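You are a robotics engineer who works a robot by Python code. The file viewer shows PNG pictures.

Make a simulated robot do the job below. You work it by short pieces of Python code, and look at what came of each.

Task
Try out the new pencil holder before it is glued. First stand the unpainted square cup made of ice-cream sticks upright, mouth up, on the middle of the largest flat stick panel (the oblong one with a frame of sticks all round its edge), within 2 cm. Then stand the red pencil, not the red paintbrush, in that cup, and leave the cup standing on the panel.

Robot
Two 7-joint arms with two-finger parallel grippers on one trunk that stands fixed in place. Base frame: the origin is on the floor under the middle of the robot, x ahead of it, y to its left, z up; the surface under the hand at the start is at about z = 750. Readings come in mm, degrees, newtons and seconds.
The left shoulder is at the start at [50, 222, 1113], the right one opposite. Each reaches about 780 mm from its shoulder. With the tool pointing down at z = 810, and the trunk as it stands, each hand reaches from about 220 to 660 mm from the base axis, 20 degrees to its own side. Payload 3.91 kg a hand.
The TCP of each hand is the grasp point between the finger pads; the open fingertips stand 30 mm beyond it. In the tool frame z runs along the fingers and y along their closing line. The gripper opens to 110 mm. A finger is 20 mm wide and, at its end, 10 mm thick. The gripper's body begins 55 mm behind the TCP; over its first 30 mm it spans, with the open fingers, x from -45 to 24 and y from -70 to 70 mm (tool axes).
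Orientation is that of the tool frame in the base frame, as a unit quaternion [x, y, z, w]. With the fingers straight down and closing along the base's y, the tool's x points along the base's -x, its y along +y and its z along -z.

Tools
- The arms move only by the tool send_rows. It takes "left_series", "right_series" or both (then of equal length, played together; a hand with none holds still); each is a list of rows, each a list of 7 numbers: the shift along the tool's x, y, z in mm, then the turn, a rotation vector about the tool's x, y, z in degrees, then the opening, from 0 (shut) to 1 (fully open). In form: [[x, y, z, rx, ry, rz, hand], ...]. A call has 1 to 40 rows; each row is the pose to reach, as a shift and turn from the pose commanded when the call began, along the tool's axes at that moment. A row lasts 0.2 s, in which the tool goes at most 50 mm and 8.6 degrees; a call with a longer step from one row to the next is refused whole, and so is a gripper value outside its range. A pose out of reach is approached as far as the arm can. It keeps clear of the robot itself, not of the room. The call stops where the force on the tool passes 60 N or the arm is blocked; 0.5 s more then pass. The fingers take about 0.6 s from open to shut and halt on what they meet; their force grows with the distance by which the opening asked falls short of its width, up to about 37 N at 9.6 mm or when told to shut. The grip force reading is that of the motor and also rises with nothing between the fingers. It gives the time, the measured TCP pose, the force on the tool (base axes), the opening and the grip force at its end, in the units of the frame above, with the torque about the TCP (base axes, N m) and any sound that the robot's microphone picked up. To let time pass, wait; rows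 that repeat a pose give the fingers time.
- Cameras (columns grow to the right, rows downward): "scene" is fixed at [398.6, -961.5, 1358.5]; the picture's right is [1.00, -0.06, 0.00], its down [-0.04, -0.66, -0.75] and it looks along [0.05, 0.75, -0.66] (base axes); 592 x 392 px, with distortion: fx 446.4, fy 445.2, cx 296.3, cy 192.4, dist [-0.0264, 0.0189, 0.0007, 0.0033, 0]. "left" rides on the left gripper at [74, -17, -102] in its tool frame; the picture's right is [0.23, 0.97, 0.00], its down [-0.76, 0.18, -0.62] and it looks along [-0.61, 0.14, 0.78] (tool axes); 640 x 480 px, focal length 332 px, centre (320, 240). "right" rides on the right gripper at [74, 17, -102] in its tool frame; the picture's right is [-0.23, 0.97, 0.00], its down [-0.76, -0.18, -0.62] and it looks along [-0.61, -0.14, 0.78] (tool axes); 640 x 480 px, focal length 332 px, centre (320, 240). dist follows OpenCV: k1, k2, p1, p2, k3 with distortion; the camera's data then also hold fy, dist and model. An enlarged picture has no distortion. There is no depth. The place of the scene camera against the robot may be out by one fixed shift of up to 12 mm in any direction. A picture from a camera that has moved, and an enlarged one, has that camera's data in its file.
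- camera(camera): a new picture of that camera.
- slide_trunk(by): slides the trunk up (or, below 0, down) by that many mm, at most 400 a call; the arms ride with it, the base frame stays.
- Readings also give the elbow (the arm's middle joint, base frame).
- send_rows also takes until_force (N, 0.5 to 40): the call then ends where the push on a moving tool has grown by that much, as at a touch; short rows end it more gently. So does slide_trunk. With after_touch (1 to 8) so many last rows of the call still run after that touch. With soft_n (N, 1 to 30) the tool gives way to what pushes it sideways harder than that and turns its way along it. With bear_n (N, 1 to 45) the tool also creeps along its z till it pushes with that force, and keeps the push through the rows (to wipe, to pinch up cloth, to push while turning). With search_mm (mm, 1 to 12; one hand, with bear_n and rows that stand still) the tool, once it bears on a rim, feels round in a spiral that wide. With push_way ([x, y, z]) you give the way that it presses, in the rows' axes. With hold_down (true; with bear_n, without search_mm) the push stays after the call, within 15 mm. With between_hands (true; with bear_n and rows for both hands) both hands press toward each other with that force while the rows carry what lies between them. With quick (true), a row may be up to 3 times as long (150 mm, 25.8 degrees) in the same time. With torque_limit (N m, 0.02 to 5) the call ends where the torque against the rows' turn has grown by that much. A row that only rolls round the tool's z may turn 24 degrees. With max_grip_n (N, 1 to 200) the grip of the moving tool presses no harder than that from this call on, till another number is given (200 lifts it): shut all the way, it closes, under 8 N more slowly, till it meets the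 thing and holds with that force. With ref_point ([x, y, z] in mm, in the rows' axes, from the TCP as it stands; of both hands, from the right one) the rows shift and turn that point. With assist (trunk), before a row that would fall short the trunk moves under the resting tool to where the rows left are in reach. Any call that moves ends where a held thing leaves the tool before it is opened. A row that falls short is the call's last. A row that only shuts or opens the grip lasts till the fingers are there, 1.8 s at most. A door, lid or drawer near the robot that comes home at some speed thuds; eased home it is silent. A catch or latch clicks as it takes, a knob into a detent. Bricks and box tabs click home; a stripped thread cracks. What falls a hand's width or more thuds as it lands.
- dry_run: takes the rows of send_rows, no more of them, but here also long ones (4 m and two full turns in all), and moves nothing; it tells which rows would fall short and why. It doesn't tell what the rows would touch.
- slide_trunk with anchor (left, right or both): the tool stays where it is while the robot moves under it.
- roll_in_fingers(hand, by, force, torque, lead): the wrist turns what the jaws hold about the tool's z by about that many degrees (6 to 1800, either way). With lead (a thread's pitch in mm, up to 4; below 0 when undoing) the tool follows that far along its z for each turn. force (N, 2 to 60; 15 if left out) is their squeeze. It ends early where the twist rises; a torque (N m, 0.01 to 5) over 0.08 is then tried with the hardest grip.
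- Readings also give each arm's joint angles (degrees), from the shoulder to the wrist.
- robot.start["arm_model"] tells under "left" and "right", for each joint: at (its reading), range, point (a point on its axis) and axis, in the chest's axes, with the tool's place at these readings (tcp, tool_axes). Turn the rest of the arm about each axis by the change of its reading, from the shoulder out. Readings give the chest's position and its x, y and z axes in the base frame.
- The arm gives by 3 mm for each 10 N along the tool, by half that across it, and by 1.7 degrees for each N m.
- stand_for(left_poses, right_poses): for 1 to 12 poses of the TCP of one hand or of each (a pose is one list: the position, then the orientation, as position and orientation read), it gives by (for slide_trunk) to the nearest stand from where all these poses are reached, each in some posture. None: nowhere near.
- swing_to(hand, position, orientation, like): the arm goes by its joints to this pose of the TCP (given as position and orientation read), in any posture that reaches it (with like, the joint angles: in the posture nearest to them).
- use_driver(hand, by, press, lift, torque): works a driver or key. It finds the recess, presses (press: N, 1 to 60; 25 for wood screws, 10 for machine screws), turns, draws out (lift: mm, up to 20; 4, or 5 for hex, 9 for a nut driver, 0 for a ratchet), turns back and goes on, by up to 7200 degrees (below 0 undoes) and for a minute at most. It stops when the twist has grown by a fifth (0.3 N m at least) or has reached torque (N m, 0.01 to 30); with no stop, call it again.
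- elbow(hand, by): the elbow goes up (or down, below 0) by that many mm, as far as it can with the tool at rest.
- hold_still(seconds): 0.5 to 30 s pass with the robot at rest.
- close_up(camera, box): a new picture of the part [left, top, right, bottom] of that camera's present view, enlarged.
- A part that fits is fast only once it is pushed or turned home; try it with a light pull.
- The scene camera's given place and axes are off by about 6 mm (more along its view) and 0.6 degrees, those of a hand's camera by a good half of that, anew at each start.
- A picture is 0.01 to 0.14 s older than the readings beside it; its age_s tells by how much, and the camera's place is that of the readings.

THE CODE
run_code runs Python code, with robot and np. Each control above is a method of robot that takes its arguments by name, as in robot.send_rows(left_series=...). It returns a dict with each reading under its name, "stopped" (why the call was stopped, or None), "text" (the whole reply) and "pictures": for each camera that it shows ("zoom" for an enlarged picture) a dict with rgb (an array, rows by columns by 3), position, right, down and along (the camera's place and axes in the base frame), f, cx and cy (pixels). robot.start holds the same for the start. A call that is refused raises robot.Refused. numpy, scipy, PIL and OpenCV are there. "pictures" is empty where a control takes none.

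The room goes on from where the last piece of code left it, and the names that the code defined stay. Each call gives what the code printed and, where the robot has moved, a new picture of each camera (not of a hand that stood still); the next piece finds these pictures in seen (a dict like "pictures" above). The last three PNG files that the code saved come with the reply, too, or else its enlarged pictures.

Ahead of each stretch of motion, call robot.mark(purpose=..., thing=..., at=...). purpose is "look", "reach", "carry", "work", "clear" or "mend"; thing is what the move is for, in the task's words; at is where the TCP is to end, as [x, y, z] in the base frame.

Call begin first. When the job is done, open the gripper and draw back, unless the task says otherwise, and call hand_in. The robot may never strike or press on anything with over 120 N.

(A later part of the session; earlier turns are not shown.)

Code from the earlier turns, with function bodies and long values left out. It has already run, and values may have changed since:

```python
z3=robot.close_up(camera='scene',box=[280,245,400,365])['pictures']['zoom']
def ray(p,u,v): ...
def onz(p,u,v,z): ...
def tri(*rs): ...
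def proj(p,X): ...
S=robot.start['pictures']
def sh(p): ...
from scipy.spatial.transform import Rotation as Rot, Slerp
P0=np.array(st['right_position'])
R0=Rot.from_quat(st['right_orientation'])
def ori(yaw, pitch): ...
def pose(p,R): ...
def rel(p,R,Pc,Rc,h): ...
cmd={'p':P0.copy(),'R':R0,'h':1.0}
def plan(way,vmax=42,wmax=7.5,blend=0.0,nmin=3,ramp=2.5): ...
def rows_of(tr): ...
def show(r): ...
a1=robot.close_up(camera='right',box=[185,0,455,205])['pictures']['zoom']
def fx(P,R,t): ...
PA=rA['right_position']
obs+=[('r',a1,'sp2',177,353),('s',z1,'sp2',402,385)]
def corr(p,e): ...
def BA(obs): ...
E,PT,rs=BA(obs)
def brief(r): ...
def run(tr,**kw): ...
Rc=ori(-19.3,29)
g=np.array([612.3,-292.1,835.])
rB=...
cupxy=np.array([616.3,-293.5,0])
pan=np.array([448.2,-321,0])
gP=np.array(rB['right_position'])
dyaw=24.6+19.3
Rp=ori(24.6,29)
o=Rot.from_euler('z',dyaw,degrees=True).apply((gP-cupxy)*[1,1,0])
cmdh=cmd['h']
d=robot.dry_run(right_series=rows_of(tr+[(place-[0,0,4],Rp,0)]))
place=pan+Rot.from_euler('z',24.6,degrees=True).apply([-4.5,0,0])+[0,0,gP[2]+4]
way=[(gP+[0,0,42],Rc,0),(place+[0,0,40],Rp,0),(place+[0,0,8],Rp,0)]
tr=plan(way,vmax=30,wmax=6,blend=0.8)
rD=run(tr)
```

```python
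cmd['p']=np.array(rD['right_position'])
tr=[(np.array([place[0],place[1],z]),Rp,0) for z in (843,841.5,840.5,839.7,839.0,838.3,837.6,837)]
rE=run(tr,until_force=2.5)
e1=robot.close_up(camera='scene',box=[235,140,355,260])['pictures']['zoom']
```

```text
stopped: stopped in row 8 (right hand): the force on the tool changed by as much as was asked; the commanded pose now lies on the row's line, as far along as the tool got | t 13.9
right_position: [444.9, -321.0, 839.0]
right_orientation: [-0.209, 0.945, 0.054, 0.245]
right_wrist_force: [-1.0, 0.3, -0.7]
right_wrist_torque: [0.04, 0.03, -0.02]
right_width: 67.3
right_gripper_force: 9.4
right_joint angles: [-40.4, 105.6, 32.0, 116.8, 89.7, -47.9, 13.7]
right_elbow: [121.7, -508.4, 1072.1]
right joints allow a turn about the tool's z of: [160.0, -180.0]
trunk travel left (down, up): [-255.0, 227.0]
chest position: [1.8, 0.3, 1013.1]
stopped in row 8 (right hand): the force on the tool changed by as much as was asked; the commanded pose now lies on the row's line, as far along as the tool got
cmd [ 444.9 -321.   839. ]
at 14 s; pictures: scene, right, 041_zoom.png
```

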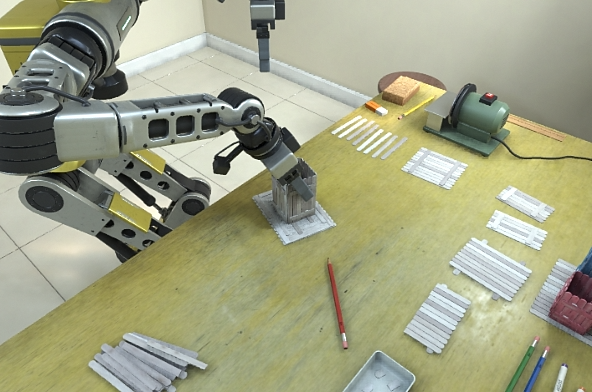

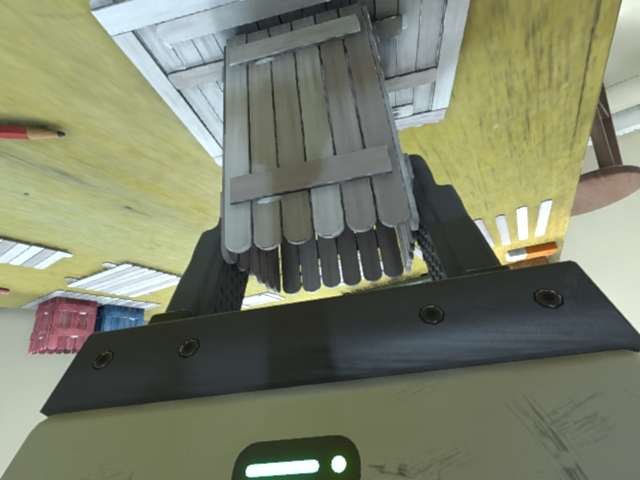

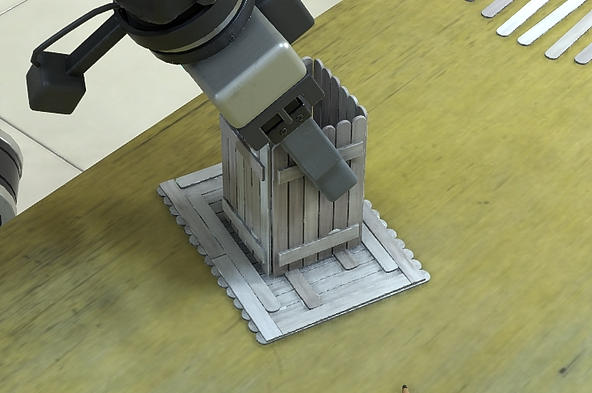

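```python
p0=cmd['p'].copy()
up=p0+np.array([-4,-2,80.])
robot.mark(purpose='clear',thing='unpainted square cup',at=[float(a) for a in up])
cmd['h']=0.88
tr=[(p0,Rp,0.88)]+plan([(up,Rp,0.88)],vmax=35,ramp=1.5)
rF=run(tr)
F=None
g1=robot.close_up(camera='scene',box=[235,140,355,260])['pictures']['zoom']
g2=robot.close_up(camera='right',box=[150,0,470,240])['pictures']['zoom']
```

```text
stopped: None | t 15.2
right_position: [443.0, -324.2, 920.0]
right_orientation: [-0.204, 0.946, 0.053, 0.245]
right_wrist_force: [0.2, -0.6, -0.4]
right_wrist_torque: [0.02, 0.0, 0.0]
right_width: 96.8
right_gripper_force: 0.0
right_joint angles: [-29.3, 105.3, 36.1, 115.5, 99.3, -60.9, 10.8]
right_elbow: [108.1, -505.9, 1084.8]
right joints allow a turn about the tool's z of: [160.0, -180.0]
trunk travel left (down, up): [-255.0, 227.0]
chest position: [1.8, 0.3, 1013.1]
cmd [ 440.9 -323.   919. ]
at 15 s; pictures: scene, right, 044_zoom.png, 045_zoom.png
```

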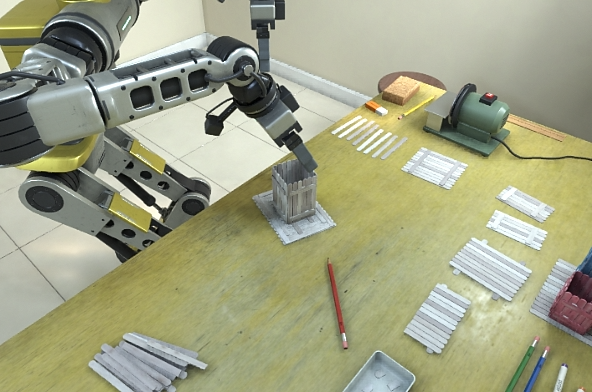

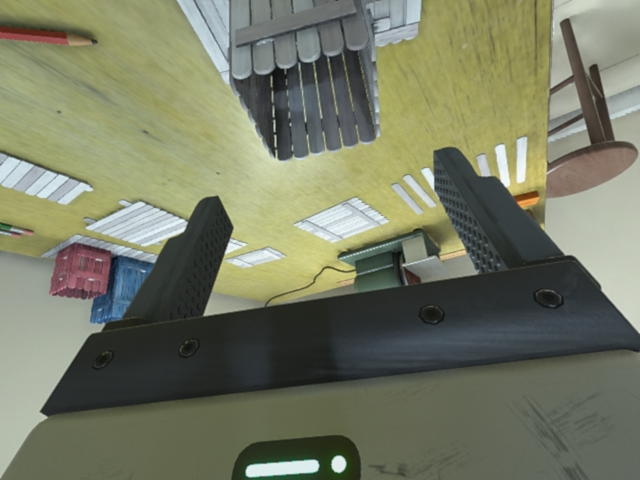

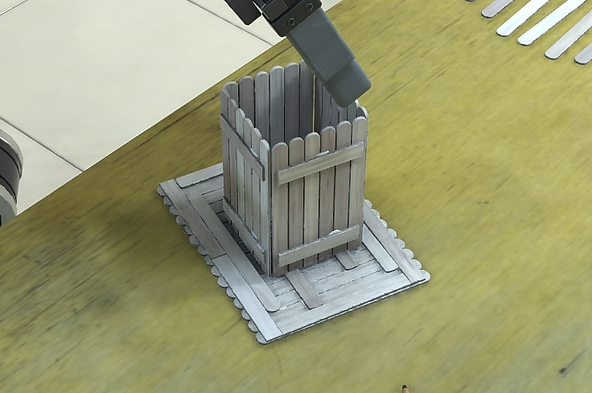

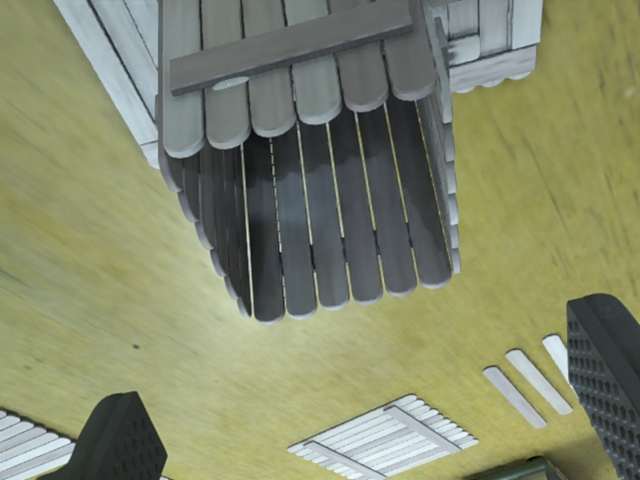

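```python
F=seen['right']
G1=corr(g1,E['s']);G2=corr(g2,E['r'])
pts=[]
for a,b in [((280,142),(176,190)),((359,117),(246,316)),((230,82),(450,160)),((307,59),(457,272))]:
    x,e=tri(ray(G1,*a),ray(G2,*b));print(x,e,onz(G1,*a,854.5),onz(G2,*b,854.5));pts.append(x)
cup2=np.mean(pts,0);print('cup',cup2,'panel',pan)
print('tip',onz(corr(F,E['r']),98,42,753.7),onz(corr(rE['pictures']['right'],E['r']),65,134,753.7) if rE['pictures'] else None)
T=PT['tip'].copy();ER=PT['er'].copy();dp=(ER-T)/np.linalg.norm(ER-T);Lp=np.linalg.norm(ER-T)
yawp=np.degrees(np.arctan2(-dp[1],-dp[0]));print(Lp,yawp)
Rg=ori(yawp,-15)
Gp=T+dp*38; Gp[2]=750.8   # where the fingers' lowest corner goes
gpen=Gp-Rg.apply([-10,0,30]);print(gpen)
prep=gpen+[0,0,40]
er_t=Rg.inv().apply(ER-gpen);print('eraser in tool',er_t)
Ri=ori(69.6,60)
cdir=Rot.from_euler('z',69.6,degrees=True).apply([-1,0,0])
erf=np.array([cup2[0],cup2[1],758])+4*cdir
ins=erf-Ri.apply(er_t);print(ins)
cmd['p']=np.array(rF['right_position'])
mid=Slerp([0,1],Rot.concatenate([Rp,Rg]))(0.75)
way=[((492,-440,905),mid,0.5),(prep,Rg,0.32)]
tr=plan(way,vmax=40,wmax=7.8,blend=1.5)
for p,R,h in tr: print(p,min((p+R.apply([sx*10,sy*(h*55+10),30]))[2] for sx in (-1,1) for sy in (-1,1)).round(1),round(h,2))
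extra=[(gpen,Rg,0.3),(gpen-[0,0,4],Rg,0.3),(gpen+[0,0,80],Rg,0),(ins+[0,0,125],Ri,0),(ins,Ri,0),(ins+60*cdir+[0,0,60],Ri,0)]
print(robot.dry_run(right_series=rows_of(tr+extra))['text'])
```

```text
[ 441.   -357.88  853.86] [0.7, 0.7] [ 440.46 -359.53  854.5 ] [ 441.29 -357.53  854.5 ]
[ 485.63 -338.45  853.27] [0.3, 0.3] [ 485.27 -340.36  854.5 ] [ 484.41 -338.47  854.5 ]
[ 417.09 -305.45  859.57] [4.4, 4.4] [ 414.89 -304.99  854.5 ] [ 425.94 -299.16  854.5 ]
[ 460.46 -283.93  854.06] [0.6, 0.6] [ 460.13 -285.49  854.5 ] [ 460.72 -283.57  854.5 ]
cup [ 451.04 -321.43  855.19] panel [ 448.2 -321.     0. ]
tip [ 503.7  -446.34  753.7 ] None
176.05963190581247 91.49811883662166
[ 504.51 -488.19  782.37]
eraser in tool [124.17  -0.    62.7 ]
[ 452.36 -317.88  896.88]
[ 444.27 -327.2   919.61] 888.0 0.87
[ 448.03 -336.08  918.46] 885.3 0.84
[ 453.95 -350.08  916.65] 881.7 0.8
[ 460.17 -364.79  914.74] 878.7 0.75
[ 466.4  -379.49  912.84] 876.3 0.7
[ 472.62 -394.19  910.93] 874.7 0.65
[ 478.84 -408.9   909.03] 873.5 0.6
[ 485.   -423.76  905.89] 871.7 0.55
[ 490.77 -439.6   894.74] 860.9 0.51
[ 496.09 -456.56  874.57] 841.4 0.44
[ 500.74 -473.65  847.3 ] 814.9 0.37
[ 503.58 -484.59  828.54] 796.8 0.33
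[ 504.51 -488.19  822.37] 790.8 0.32
every row is in reach
at 15 s; pictures: scene
```

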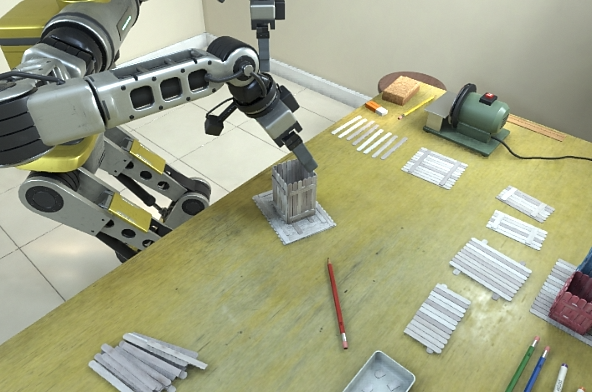

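```python
cup2=np.array([450.4,-321.3,854])
robot.mark(purpose='reach',thing='red pencil',at=[float(a) for a in gpen])
rG=run(tr)
```

```text
stopped: None | t 18.5
right_position: [502.0, -489.1, 821.5]
right_orientation: [0.709, -0.693, 0.095, 0.092]
right_wrist_force: [-0.6, -0.7, 1.3]
right_wrist_torque: [0.0, 0.0, -0.03]
right_width: 52.2
right_gripper_force: 0.1
right_joint angles: [-59.7, 129.2, 34.5, 70.7, 103.7, -70.7, -80.8]
right_elbow: [226.7, -448.0, 1098.6]
right joints allow a turn about the tool's z of: [260.0, -90.0]
trunk travel left (down, up): [-255.0, 227.0]
chest position: [1.8, 0.3, 1013.1]
cmd [ 504.51 -488.19  822.37]
at 19 s; pictures: scene, right
```

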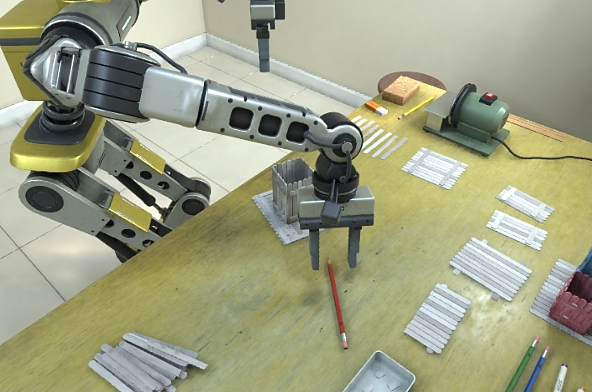

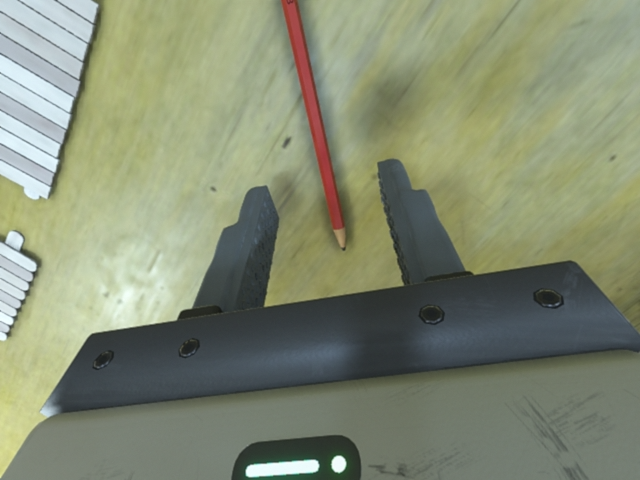

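```python
c=robot.close_up(camera='right',box=[150,0,510,270]);h1=c['pictures']['zoom'];print(c['text'])
H1=corr(h1,E['r'])
im=h1['rgb'].astype(int)
m=(im[...,0]>im[...,1]+45)&(im[...,0]>im[...,2]+40)&(im[...,1]<110)
for v in range(20,400,45):
    us=np.where(m[v])[0]
    a,b=onz(H1,us.min()-.5,v,753.7),onz(H1,us.max()+.5,v,753.7);print(v,(a+b)/2,abs(a[0]-b[0]).round(1))
```

```text
1.78 times; it has an f, cx and cy of its own
20 [ 508.5  -572.46  753.7 ] 6.8
65 [ 508.2  -561.86  753.7 ] 7.0
110 [ 508.15 -550.76  753.7 ] 6.6
155 [ 507.54 -538.94  753.7 ] 6.8
200 [ 507.18 -526.51  753.7 ] 7.0
245 [ 506.95 -513.4   753.7 ] 6.9
290 [ 506.71 -499.51  753.7 ] 6.8
335 [ 506.3  -484.74  753.7 ] 7.0
380 [ 505.86 -469.04  753.7 ] 6.6
at 19 s; pictures: 051_zoom.png
```

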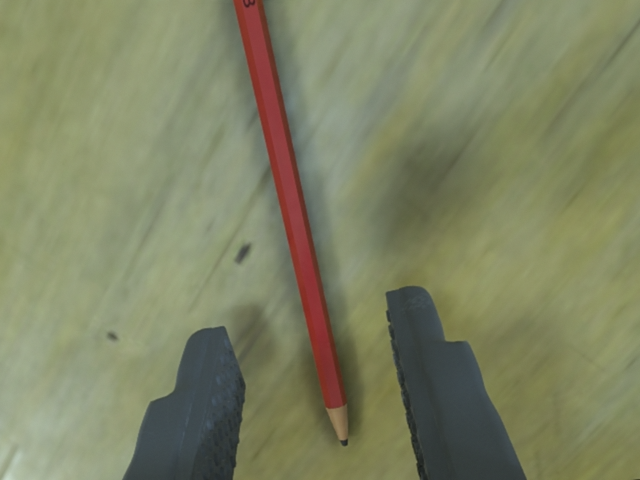

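```python
PG=rG['right_position'];RG=Rot.from_quat(rG['right_orientation'])
w=rG['right_width']/2
for t in [(10,-w,30),(-10,-w,30),(10,w,30)]: print(t,proj(H1,fx(PG,RG,t)))
obs2=obs+[('r',h1,'tip',345,445),('r',h1,'spot',243,253),('r',h1,'sp3',113,336),('s',z3,'sp3',406,117)]
E2,PT2,rs=BA(obs2)
print(E2);[print(k,PT2[k]) for k in ('tip','er','spot','sp2','sp3','knot')];print(np.abs(rs).max(1))
H1=corr(h1,E2['r'])
for v in (20,335):
    us=np.where(m[v])[0];print(onz(H1,us.mean(),v,753.7))
```

```text
(10, -26.1, 30) [209.76 312.77]
(-10, -26.1, 30) [233.64 377.39]
(10, 26.1, 30) [418.55 268.35]
{'r': array([-3.69, -0.77, -2.68, -0.45, -0.03, -0.12]), 'l': array([ 0.16, -1.78, -2.75,  0.07, -0.14,  0.51]), 's': array([ 8.5 , -1.27,  2.29,  0.14,  0.5 , -0.55])}
tip [ 504.5  -446.21  755.49]
er [ 508.17 -621.5   754.75]
spot [ 524.59 -515.88  750.7 ]
sp2 [ 652.41 -378.54  753.16]
sp3 [ 575.99 -495.38  748.04]
knot [ 464.75 -264.82  755.77]
[0.66 4.02 1.26 2.06 0.54 1.3  4.94 5.33 0.53 0.51 0.92 0.63 1.06 1.35
 0.67 0.4  0.71 0.43 0.45 0.27 1.57 0.85 0.21 1.79 1.23 0.62 2.26 3.74
 1.52 0.46 0.32 0.71 2.97 0.47 0.4  1.28 0.59 0.22 0.21 0.59 0.56 0.86
 1.32 2.67 0.43 0.45 0.13 0.63 2.09 0.18 0.31 0.07 0.1  2.74 6.54 0.07
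 0.12]
[ 508.47 -572.37  753.7 ]
[ 506.14 -484.65  753.7 ]
at 19 s; pictures: none, as the robot has not moved
```

```python
def camM(p): return np.array([p['right'],p['down'],p['along']]).T
Mt=R0.inv().as_matrix()@camM(S['right']);ct=R0.inv().apply(S['right']['position']-P0)
def tcp_of(p):
    R=Rot.from_matrix(camM(p)@Mt.T);return p['position']-R.apply(ct),R
for p in (seen['right'],h1,robot.camera(camera='right')['pictures']['right'],a1,g2):
    P,R=tcp_of(p);print(P,R.as_quat().round(4).tolist(),p['f'],p['cx'],p['cy'])
print(PG,PA,rF['right_position'])
print(robot.dry_run(right_series=[[0,0,0,0,0,0,0.3]]).keys())
```

```text
[ 504.91 -485.36  821.26] [0.7089, -0.6927, 0.0954, 0.0921] 332.3 320.0 240.0
[ 504.97 -485.29  821.13] [0.709, -0.6926, 0.0951, 0.0926] 590.8 302.2 426.7
[ 504.97 -485.29  821.13] [0.709, -0.6926, 0.0951, 0.0926] 332.3 320.0 240.0
[ 588.22 -282.89  920.8 ] [0.1634, 0.974, -0.0271, 0.1544] 778.1 320.0 562.0
[ 442.71 -325.08  920.19] [-0.2043, 0.9462, 0.0528, 0.2452] 664.6 340.0 480.0
[502.0, -489.1, 821.5] [587.4, -281.8, 919.6] [443.0, -324.2, 920.0]
dict_keys(['stopped', 'text', 'every row is in reach', 'pictures'])
at 19 s; pictures: scene, right
```

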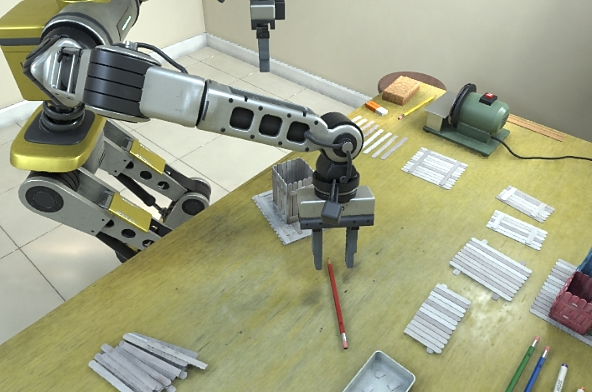

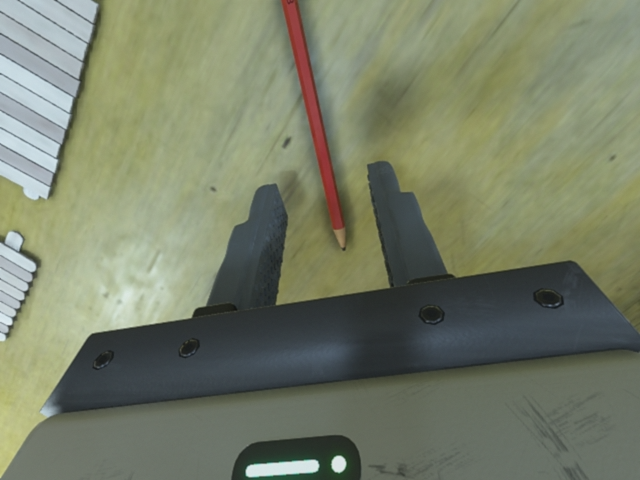

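```python
Pn,_=tcp_of(h1);cmd['p']=Pn.copy()
tx,ty=506.2,-485.5
zs=[808,795,787,784.8,783.6,782.6,781.6,780.6,779.6,778.6,777.6]
tr=[(np.array([tx,ty,z]),Rg,0.24) for z in zs]
rows=rows_of(tr)+[[float(a) for a in Rg.inv().apply([0,0,0.7])]+[0,0,0,0.24]]
print(robot.dry_run(right_series=rows[:-1])['text'])
rH=robot.send_rows(right_series=rows,until_force=3,after_touch=1,max_grip_n=25);brief(rH)
cmd['p']=np.array(rH['right_position']);cmd['h']=0.24
```

```text
every row is in reach
stopped: None | t 23.2
right_position: [502.8, -488.7, 825.1]
right_orientation: [0.709, -0.692, 0.094, 0.093]
right_wrist_force: [-0.4, -1.9, 0.3]
right_wrist_torque: [0.0, -0.01, 0.04]
right_width: 28.0
right_gripper_force: 0.1
right_joint angles: [-57.7, 130.3, 31.8, 70.9, 105.7, -70.2, -81.3]
right_elbow: [227.9, -442.5, 1104.6]
right joints allow a turn about the tool's z of: [260.0, -90.0]
a touch in row 10; it went on from row 12
trunk travel left (down, up): [-254.0, 228.0]
chest position: [-0.2, -0.3, 1011.5]
at 23 s; pictures: scene, right
```

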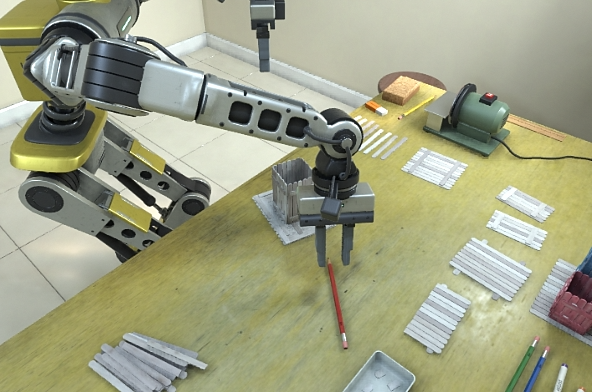

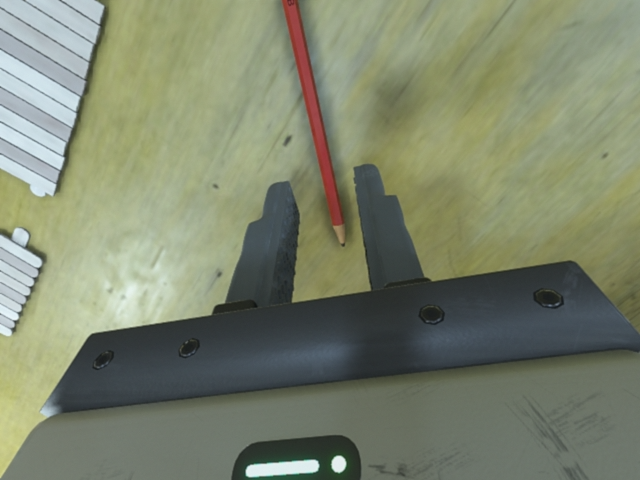

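```python
h2=robot.close_up(camera='right',box=[150,0,510,270])['pictures']['zoom']
Pn,Rn=tcp_of(h2);print(Pn)
H2=corr(h2,E['r'])
im=h2['rgb'].astype(int)
m=(im[...,0]>im[...,1]+45)&(im[...,0]>im[...,2]+40)&(im[...,1]<110)
for v in range(20,400,90):
    us=np.where(m[v])[0]
    X=onz(H2,us.mean(),v,753.5);print(v,X,Rn.inv().apply(X-Pn))
for t in [(10,-13.2,30),(-10,-13.2,30),(10,13.2,30)]: print(t,proj(H2,fx(Pn,Rn,t)))
```

```text
[ 504.34 -486.45  827.75]
20 [ 508.17 -574.88  753.5 ] [65.96 -1.85 94.83]
110 [ 507.65 -552.37  753.5 ] [44.23 -1.86 88.93]
200 [ 506.92 -527.3   753.5 ] [20.03 -1.73 82.37]
290 [ 506.26 -499.28  753.5 ] [-7.02 -1.73 75.03]
380 [ 505.69 -467.74  753.5 ] [-37.46  -1.91  66.77]
(10, -13.2, 30) [251.46 318.92]
(-10, -13.2, 30) [272.19 382.9 ]
(10, 13.2, 30) [355.15 297.25]
at 23 s; pictures: 058_zoom.png
```

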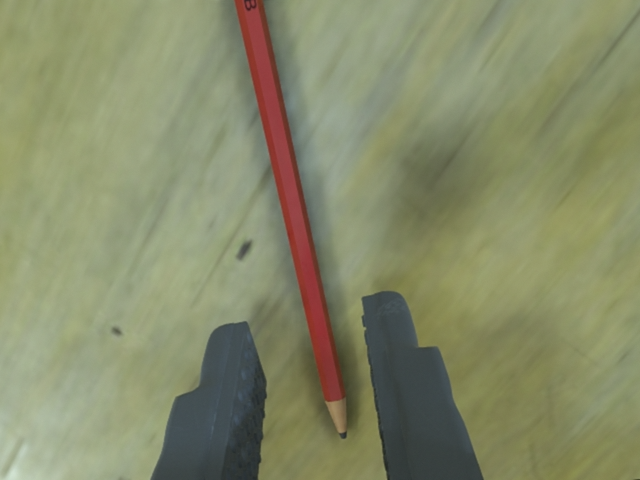

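```python
cmd['p']=Pn.copy();cmd['R']=Rg
tr=[(Pn+[1.6*min(1,dz/36),0,-dz],Rg,0.24) for dz in (10,26,37,42,43.2)]
robot.mark(purpose='reach',thing='red pencil',at=[float(a) for a in tr[-1][0]])
rI=run(tr)
print(tcp_of(robot.camera(camera='right')['pictures']['right'])[0])
if abs(rI['right_wrist_force'][2])<4 and rI['right_position'][2]<784.5:
    rJ=run([(cmd['p'],Rg,0.0)],max_grip_n=25)
j1=robot.close_up(camera='right',box=[230,100,430,250])['pictures']['zoom']
j2=robot.close_up(camera='scene',box=[290,235,380,305])['pictures']['zoom']
```

```text
stopped: None | t 24.4
right_position: [503.5, -486.8, 781.0]
right_orientation: [0.709, -0.692, 0.095, 0.093]
right_wrist_force: [0.0, -0.4, 0.3]
right_wrist_torque: [0.0, 0.0, -0.03]
right_width: 28.0
right_gripper_force: 0.1
right_joint angles: [-64.3, 131.2, 32.0, 69.3, 105.5, -64.8, -80.1]
right_elbow: [238.8, -438.5, 1088.9]
right joints allow a turn about the tool's z of: [260.0, -90.0]
trunk travel left (down, up): [-254.0, 228.0]
chest position: [-0.5, -0.1, 1011.5]
cmd [ 505.94 -486.45  784.55]
[ 507.31 -486.03  782.26]
stopped: None | t 25.7
right_position: [503.5, -486.7, 780.9]
right_orientation: [0.709, -0.692, 0.095, 0.093]
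right_wrist_force: [-0.3, -0.6, 0.7]
right_mean force: [0.14, 0.11, -0.1]
right_wrist_torque: [-0.01, 0.0, -0.01]
right_width: 6.2
right_gripper_force: 33.8
right_joint angles: [-64.3, 131.2, 32.0, 69.3, 105.5, -64.8, -80.1]
right_elbow: [238.8, -438.5, 1088.9]
right joints allow a turn about the tool's z of: [260.0, -90.0]
trunk travel left (down, up): [-254.0, 228.0]
chest position: [-0.5, -0.1, 1011.5]
cmd [ 505.94 -486.45  784.55]
at 26 s; pictures: scene, right, 062_zoom.png, 063_zoom.png
```

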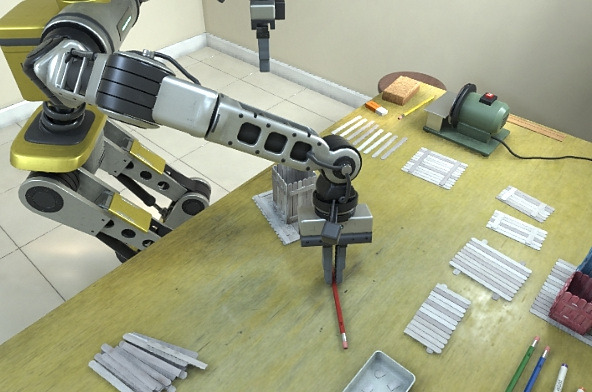

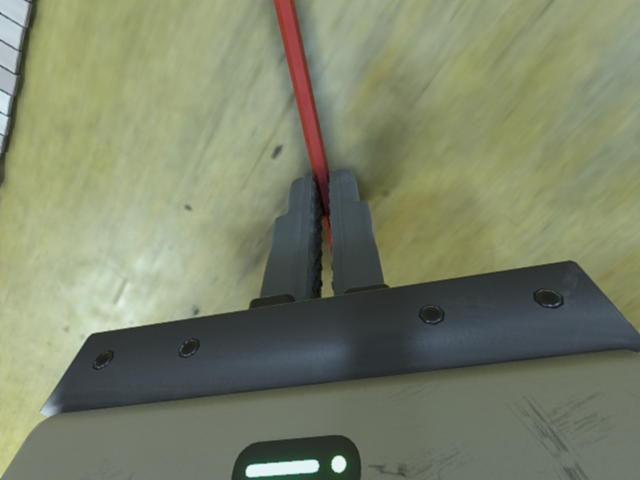

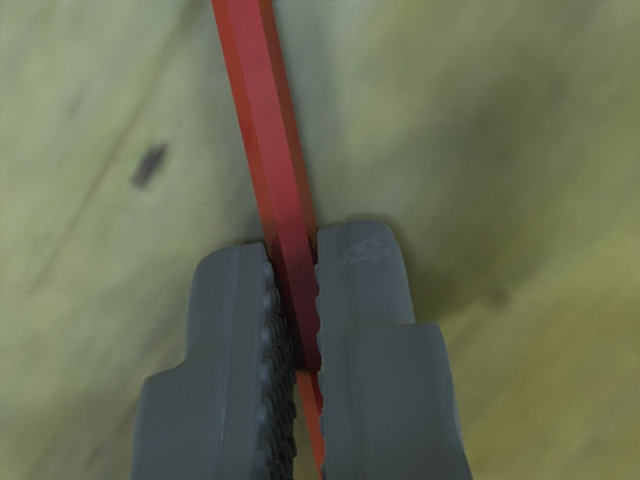

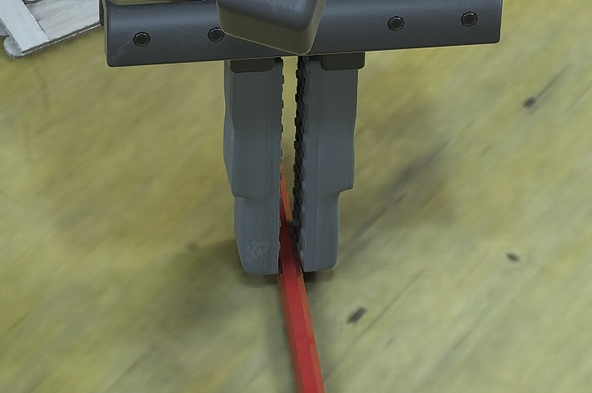

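```python
Pn,Rn=tcp_of(j1);print(Pn)
er_t=Rg.inv().apply(np.array([510.5,-622.5,753.5])-Pn);er_t[1]=0;tip_t=Rg.inv().apply(np.array([506,-447,753.5])-Pn);tip_t[1]=0;print(er_t,tip_t)
cmd['p']=(Pn+np.array(rJ['right_position']))/2
fdir=-cdir
erf=np.array([cup2[0],cup2[1],758])+2*fdir
ins=erf-Ri.apply(er_t);top=ins+[0,0,120];print(ins,top)
sl=Slerp([0,1],Rot.concatenate([Rg,Ri]))
p0=cmd['p']
way=[(p0+[0,0,60],Rg,0),((474,-378,1005),sl(0.75),0),(top,Ri,0)]
tr=plan(way,vmax=35,wmax=6.5,blend=1.2)
for p,R,h in tr:
    e=p+R.apply(er_t);print(p,'er',e,round(np.linalg.norm((e-cup2)[:2])),'tip',p+R.apply(tip_t))
print(robot.dry_run(right_series=rows_of(tr+[(ins+[0,0,z],Ri,0) for z in (80,40,0,-8)]))['text'])
```

```text
[ 507.29 -485.93  782.26]
[124.51   0.    63.13] [-45.06   0.    17.7 ]
[ 453.74 -312.32  897.4 ] [ 453.74 -312.32 1017.4 ]
[ 505.4  -486.31  788.31] er [ 508.97 -622.88  759.55] 307 tip [ 504.38 -447.38  759.55]
[ 505.4  -486.31  808.23] er [ 508.97 -622.88  779.47] 307 tip [ 504.38 -447.38  779.47]
[ 504.39 -482.84  834.8 ] er [ 507.05 -618.46  801.81] 303 tip [ 503.83 -443.02  807.27]
[ 502.19 -475.26  857.28] er [ 502.99 -608.36  815.16] 292 tip [ 502.62 -433.66  832.52]
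[ 498.99 -464.21  874.93] er [ 497.33 -592.46  819.8 ] 275 tip [ 500.86 -420.39  854.44]
[ 495.69 -452.82  892.11] er [ 491.86 -574.69  824.12] 257 tip [ 499.02 -407.2   876.25]
[ 492.39 -441.43  909.3 ] er [ 486.79 -555.59  829.13] 237 tip [ 497.14 -394.54  898.24]
[ 489.09 -430.04  926.48] er [ 482.13 -535.24  834.97] 216 tip [ 495.2  -382.41  920.36]
[ 485.78 -418.65  943.66] er [ 477.9  -513.76  841.76] 194 tip [ 493.18 -370.82  942.55]
[ 482.48 -407.27  960.84] er [ 474.12 -491.24  849.63] 172 tip [ 491.08 -359.78  964.75]
[ 479.18 -395.88  978.03] er [ 470.78 -467.82  858.69] 148 tip [ 488.88 -349.28  986.91]
[ 475.54 -383.46  993.75] er [ 467.55 -442.62  867.55] 123 tip [ 486.23 -338.29 1007.51]
[ 470.78 -367.65 1004.64] er [ 463.63 -413.4   872.94] 93 tip [ 482.33 -324.42 1023.12]
[ 464.86 -348.37 1010.59] er [ 459.   -380.24  874.8 ] 60 tip [ 477.14 -307.57 1033.58]
[ 458.8  -328.73 1014.3 ] er [ 454.54 -347.17  875.99] 26 tip [ 471.63 -290.66 1041.32]
[ 454.99 -316.38 1016.63] er [ 451.93 -326.3   877.41] 5 tip [ 468.11 -280.23 1046.05]
[ 453.74 -312.32 1017.4 ] er [ 451.1  -319.43  878.  ] 2 tip [ 466.94 -276.84 1047.58]
every row is in reach
at 26 s; pictures: scene
```

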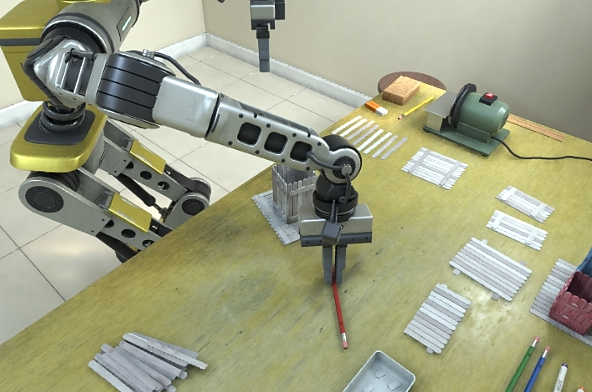

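```python
way=[(p0+[0,0,60],Rg,0),((474,-378,1012),sl(0.75),0),(top,Ri,0)]
tr=plan(way,vmax=35,wmax=6.5,blend=1.2)
robot.mark(purpose='carry',thing='red pencil',at=[float(a) for a in ins])
rK=run(tr)
k1=robot.close_up(camera='scene',box=[215,50,375,250])['pictures']['zoom']
k2=robot.close_up(camera='right',box=[160,0,480,240])['pictures']['zoom']
k3=robot.camera(camera='left')['pictures']['left']
print(tcp_of(k2)[0])
```

```text
stopped: stopped in row 8 (right hand): the held thing left the tool; the commanded pose is now the measured one | t 27.5
right_position: [491.9, -439.4, 918.4]
right_orientation: [-0.668, 0.738, 0.038, 0.086]
right_wrist_force: [-0.2, 0.8, 0.0]
right_wrist_torque: [-0.01, -0.01, 0.01]
right_width: 0.7
right_gripper_force: 0.1
right_joint angles: [-48.4, 122.7, 41.1, 69.9, 123.5, -81.8, -82.8]
right_elbow: [189.2, -463.5, 1116.3]
right joints allow a turn about the tool's z of: [270.0, -90.0]
trunk travel left (down, up): [-254.0, 228.0]
chest position: [-0.7, -0.1, 1011.5]
stopped in row 8 (right hand): the held thing left the tool; the commanded pose is now the measured one
cmd [ 491.9 -439.4  918.4]
[ 492.32 -438.75  920.05]
at 28 s; pictures: scene, right, 068_zoom.png, 069_zoom.png
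```

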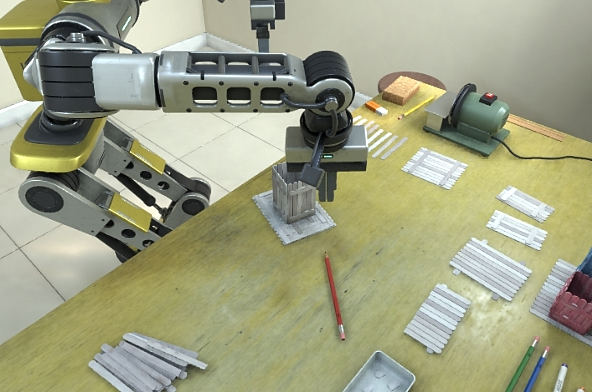

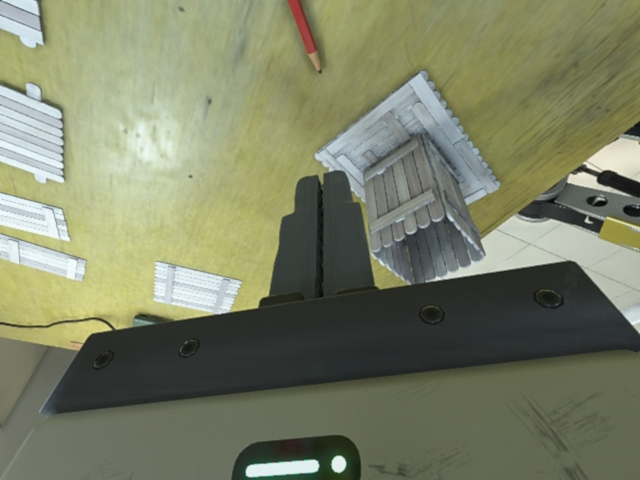

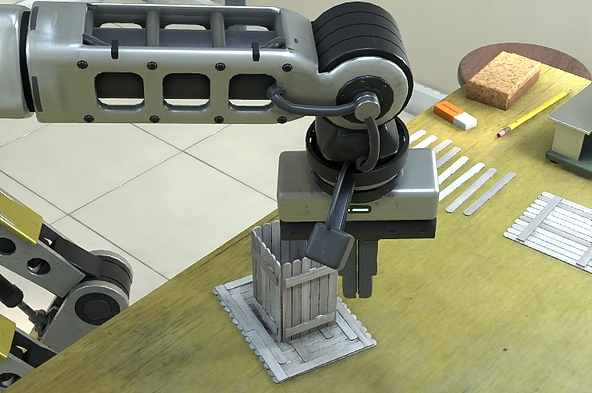

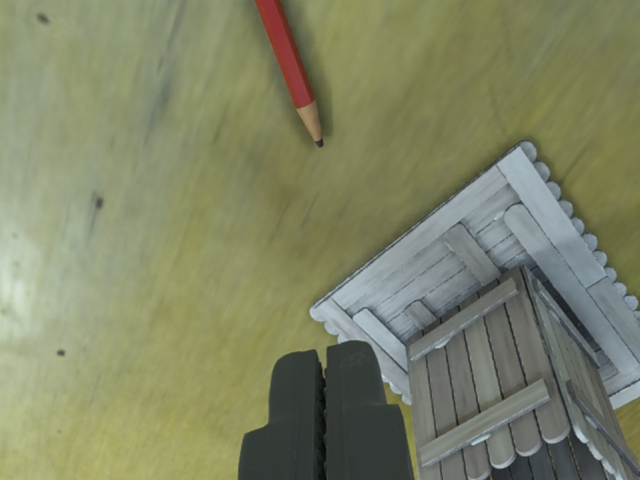

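```python
z5=robot.close_up(camera='scene',box=[280,235,400,355])['pictures']['zoom']
def line_from(p,e,rowsv,z=753.5):
    im=p['rgb'].astype(int);m=(im[...,0]>im[...,1]+45)&(im[...,0]>im[...,2]+40)&(im[...,1]<110)
    q=corr(p,e);out=[]
    for v in rowsv:
        us=np.where(m[v])[0]
        if len(us)>3: out.append(onz(q,us.mean(),v,z))
    out=np.array(out);k=np.polyfit(out[:,1],out[:,0],1)
    return k,out[[0,-1]]
for nm,p,e,rv in [('old scene',z3,E['s'],range(70,280,5)),('new scene',z5,E['s'],range(85,280,5)),('old hand',h2,E['r'],range(20,380,5)),('new hand',k2,E['r'],range(2,95,3))]:
    k,o=line_from(p,e,rv);print(nm,np.polyval(k,-490).round(1),(90-np.degrees(np.arctan(k[0]))).round(2),o[:,:2].tolist())
print('tip',onz(corr(k2,E['r']),321,147,753.5))
```

```text
old scene 504.7 91.64 [[504.00616495891336, -467.96881265010694], [507.7475735937069, -591.7293579887928]]
new scene 502.2 92.21 [[500.8922953480681, -455.56675442705256], [505.4435553190739, -573.8594038575012]]
old hand 506.0 91.46 [[508.1740060864574, -574.8777713085768], [505.5375942884362, -469.56791620203046]]
new hand 503.6 91.86 [[503.2496688438013, -478.5672099900178], [502.36657909856643, -450.6266868209366]]
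tip [ 501.45 -430.74  753.5 ]
at 28 s; pictures: 072_zoom.png
```

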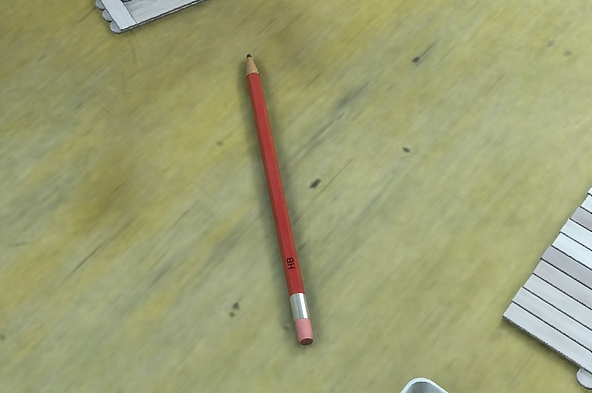

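```python
Pn,Rn=tcp_of(k2);cmd['p']=Pn.copy();cmd['R']=Rot.from_quat(rK['right_orientation']);cmd['h']=0.26
Rg=ori(92.1,0);gp=np.array([503.4,-486,780.])
tr=plan([(gp+[0,0,40],Rg,0.26),(gp+[0,0,6],Rg,0.26)],vmax=35,blend=0.8)
d=robot.dry_run(right_series=rows_of(tr+[(gp,Rg,0.26),(gp-[0,0,4],Rg,0.26)]));print(len(tr),d['text'])
if 'every row' in d['text']:
    robot.mark(purpose='mend',thing='red pencil',at=[float(a) for a in gp])
    rL=run(tr)
    m1=robot.close_up(camera='right',box=[150,0,510,270])['pictures']['zoom']
    Pn,Rn=tcp_of(m1);print(Pn,(Rg.inv()*Rn).as_rotvec(degrees=True))
    k,o=line_from(m1,E['r'],range(10,280,5));print(np.polyval(k,Pn[1]),90-np.degrees(np.arctan(k[0])))
```

```text
7 every row is in reach
stopped: None | t 29.4
right_position: [501.9, -487.7, 784.8]
right_orientation: [0.718, -0.696, 0.0, 0.0]
right_wrist_force: [-0.5, 0.0, 0.9]
right_wrist_torque: [0.03, -0.02, -0.03]
right_width: 28.7
right_gripper_force: 0.1
right_joint angles: [-65.1, 129.6, 31.0, 60.8, 125.5, -66.4, -97.5]
right_elbow: [235.7, -444.8, 1079.8]
right joints allow a turn about the tool's z of: [280.0, -70.0]
trunk travel left (down, up): [-254.0, 228.0]
chest position: [0.4, 0.8, 1011.6]
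cmd [ 503.4 -486.   786. ]
[ 503.26 -485.32  786.14] [-0.23 -0.02  0.24]
503.6560069664047 91.28364522538773
at 29 s; pictures: scene, right, 075_zoom.png
```

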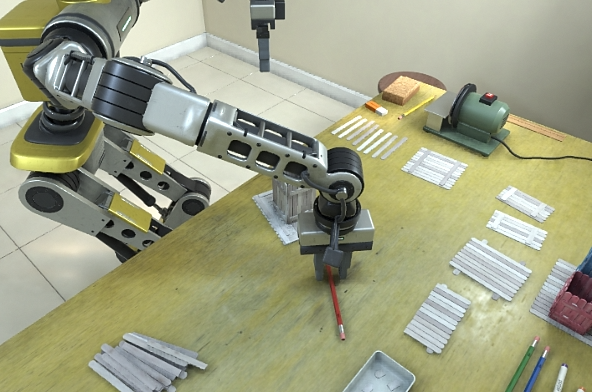

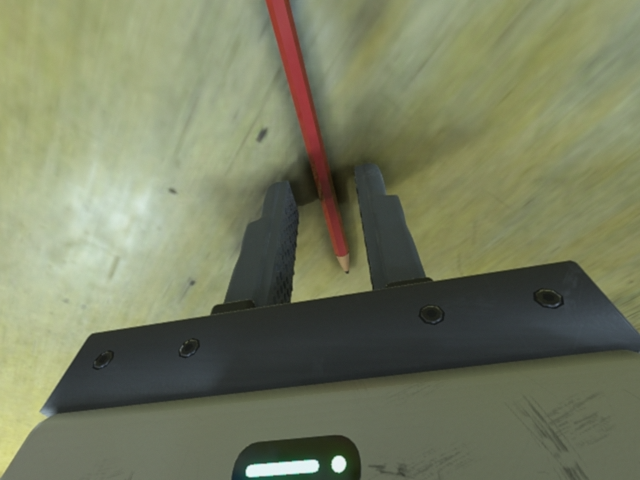

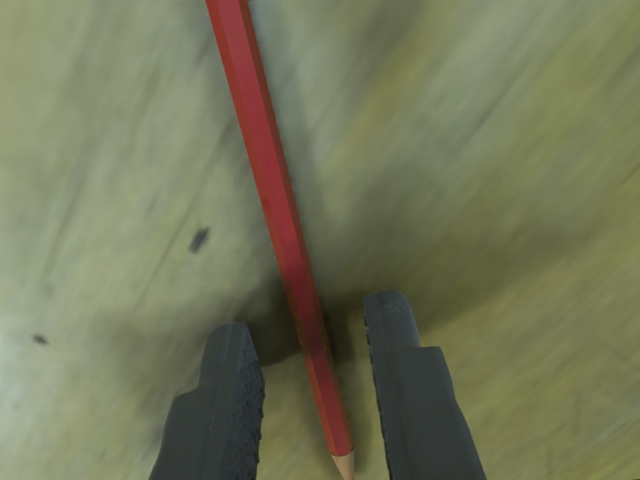

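```python
p0=cmd['p'].copy()
tr=[(p0+[0.2,0,-dz],Rg,0.2) for dz in (3,4.5,5.5,6.3,7.1,7.9,8.7,9.5,10.3,11)]
print(robot.dry_run(right_series=rows_of(tr))['text'])
rM=run(tr,until_force=4,max_grip_n=14)
m2=robot.close_up(camera='right',box=[230,100,430,250])['pictures']['zoom']
print(tcp_of(m2)[0])
```

```text
every row is in reach
stopped: stopped in row 7 (right hand): the force on the tool changed by as much as was asked; the commanded pose now lies on the row's line, as far along as the tool got | t 31.3
right_position: [501.9, -485.9, 779.4]
right_orientation: [0.721, -0.693, 0.0, 0.001]
right_wrist_force: [0.0, 0.0, 0.4]
right_wrist_torque: [0.02, 0.01, 0.01]
right_width: 21.7
right_gripper_force: 0.0
right_joint angles: [-66.0, 129.8, 31.4, 60.4, 125.5, -66.0, -97.9]
right_elbow: [239.1, -445.2, 1075.3]
right joints allow a turn about the tool's z of: [280.0, -70.0]
trunk travel left (down, up): [-254.0, 229.0]
chest position: [0.4, 0.8, 1011.6]
stopped in row 7 (right hand): the force on the tool changed by as much as was asked; the commanded pose now lies on the row's line, as far along as the tool got
cmd [ 501.9 -485.9  779.4]
[ 504.24 -483.62  781.47]
at 31 s; pictures: scene, right, 079_zoom.png
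```

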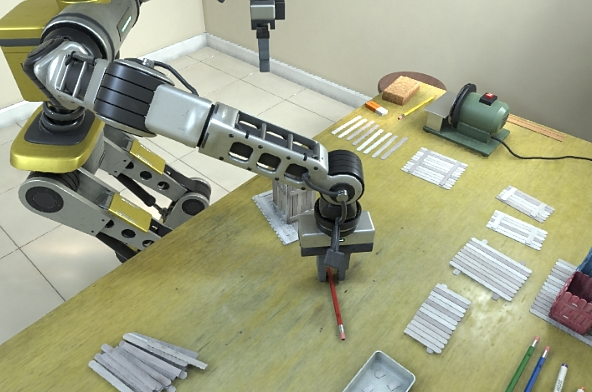

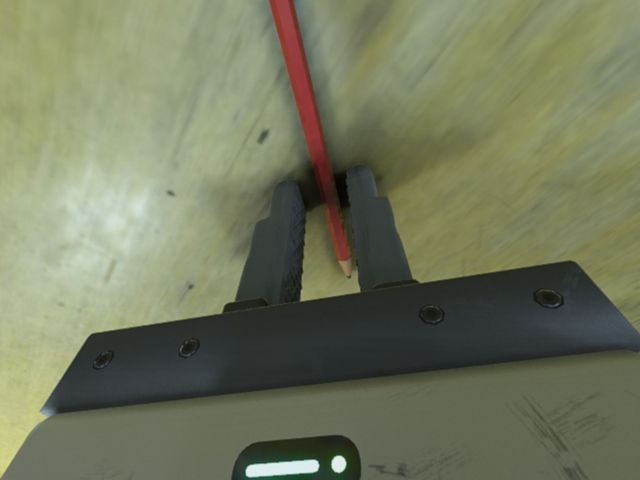

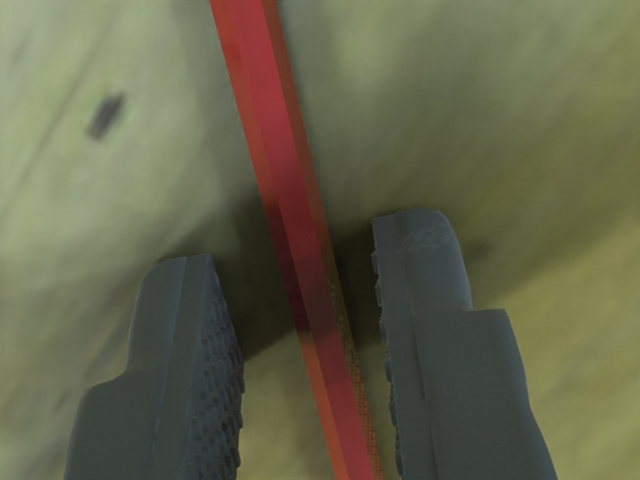

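```python
rN=run([(cmd['p']+[0,0,-0.6],Rg,0.0)]*2,max_grip_n=14)
n1=robot.close_up(camera='right',box=[230,0,430,280])['pictures']['zoom'];Pg2,Rg2=tcp_of(n1);print(Pg2)
if rN['right_width']>4:
    p0=cmd['p'].copy()
    rO=run([(p0+[0,0,dz],Rg,0.0) for dz in (3,11,20,25)])
    n2=robot.close_up(camera='right',box=[230,0,430,280])['pictures']['zoom']
    n3=robot.close_up(camera='scene',box=[280,235,400,355])['pictures']['zoom']
```

```text
stopped: None | t 32.1
right_position: [502.0, -485.8, 779.4]
right_orientation: [0.721, -0.693, 0.0, 0.0]
right_wrist_force: [0.0, -0.1, 3.0]
right_wrist_torque: [0.0, 0.03, 0.01]
right_width: 8.9
right_gripper_force: 0.1
right_joint angles: [-66.0, 129.8, 31.4, 60.4, 125.5, -65.9, -97.9]
right_elbow: [239.1, -445.2, 1075.3]
right joints allow a turn about the tool's z of: [280.0, -70.0]
trunk travel left (down, up): [-254.0, 229.0]
chest position: [0.3, 0.9, 1011.6]
cmd [ 501.9 -485.9  778.8]
[ 504.91 -484.8   779.83]
stopped: None | t 33.5
right_position: [503.7, -486.3, 803.9]
right_orientation: [0.721, -0.693, 0.0, 0.0]
right_wrist_force: [0.0, 0.4, -0.1]
right_wrist_torque: [0.0, 0.0, 0.0]
right_width: 6.4
right_gripper_force: 18.3
right_joint angles: [-62.6, 129.5, 31.3, 61.0, 124.9, -68.8, -97.5]
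right_elbow: [231.5, -444.8, 1088.3]
right joints allow a turn about the tool's z of: [280.0, -70.0]
trunk travel left (down, up): [-254.0, 229.0]
chest position: [0.4, 0.8, 1011.6]
cmd [ 501.9 -485.9  803.8]
at 34 s; pictures: scene, right, 082_zoom.png, 084_zoom.png, 085_zoom.png
```

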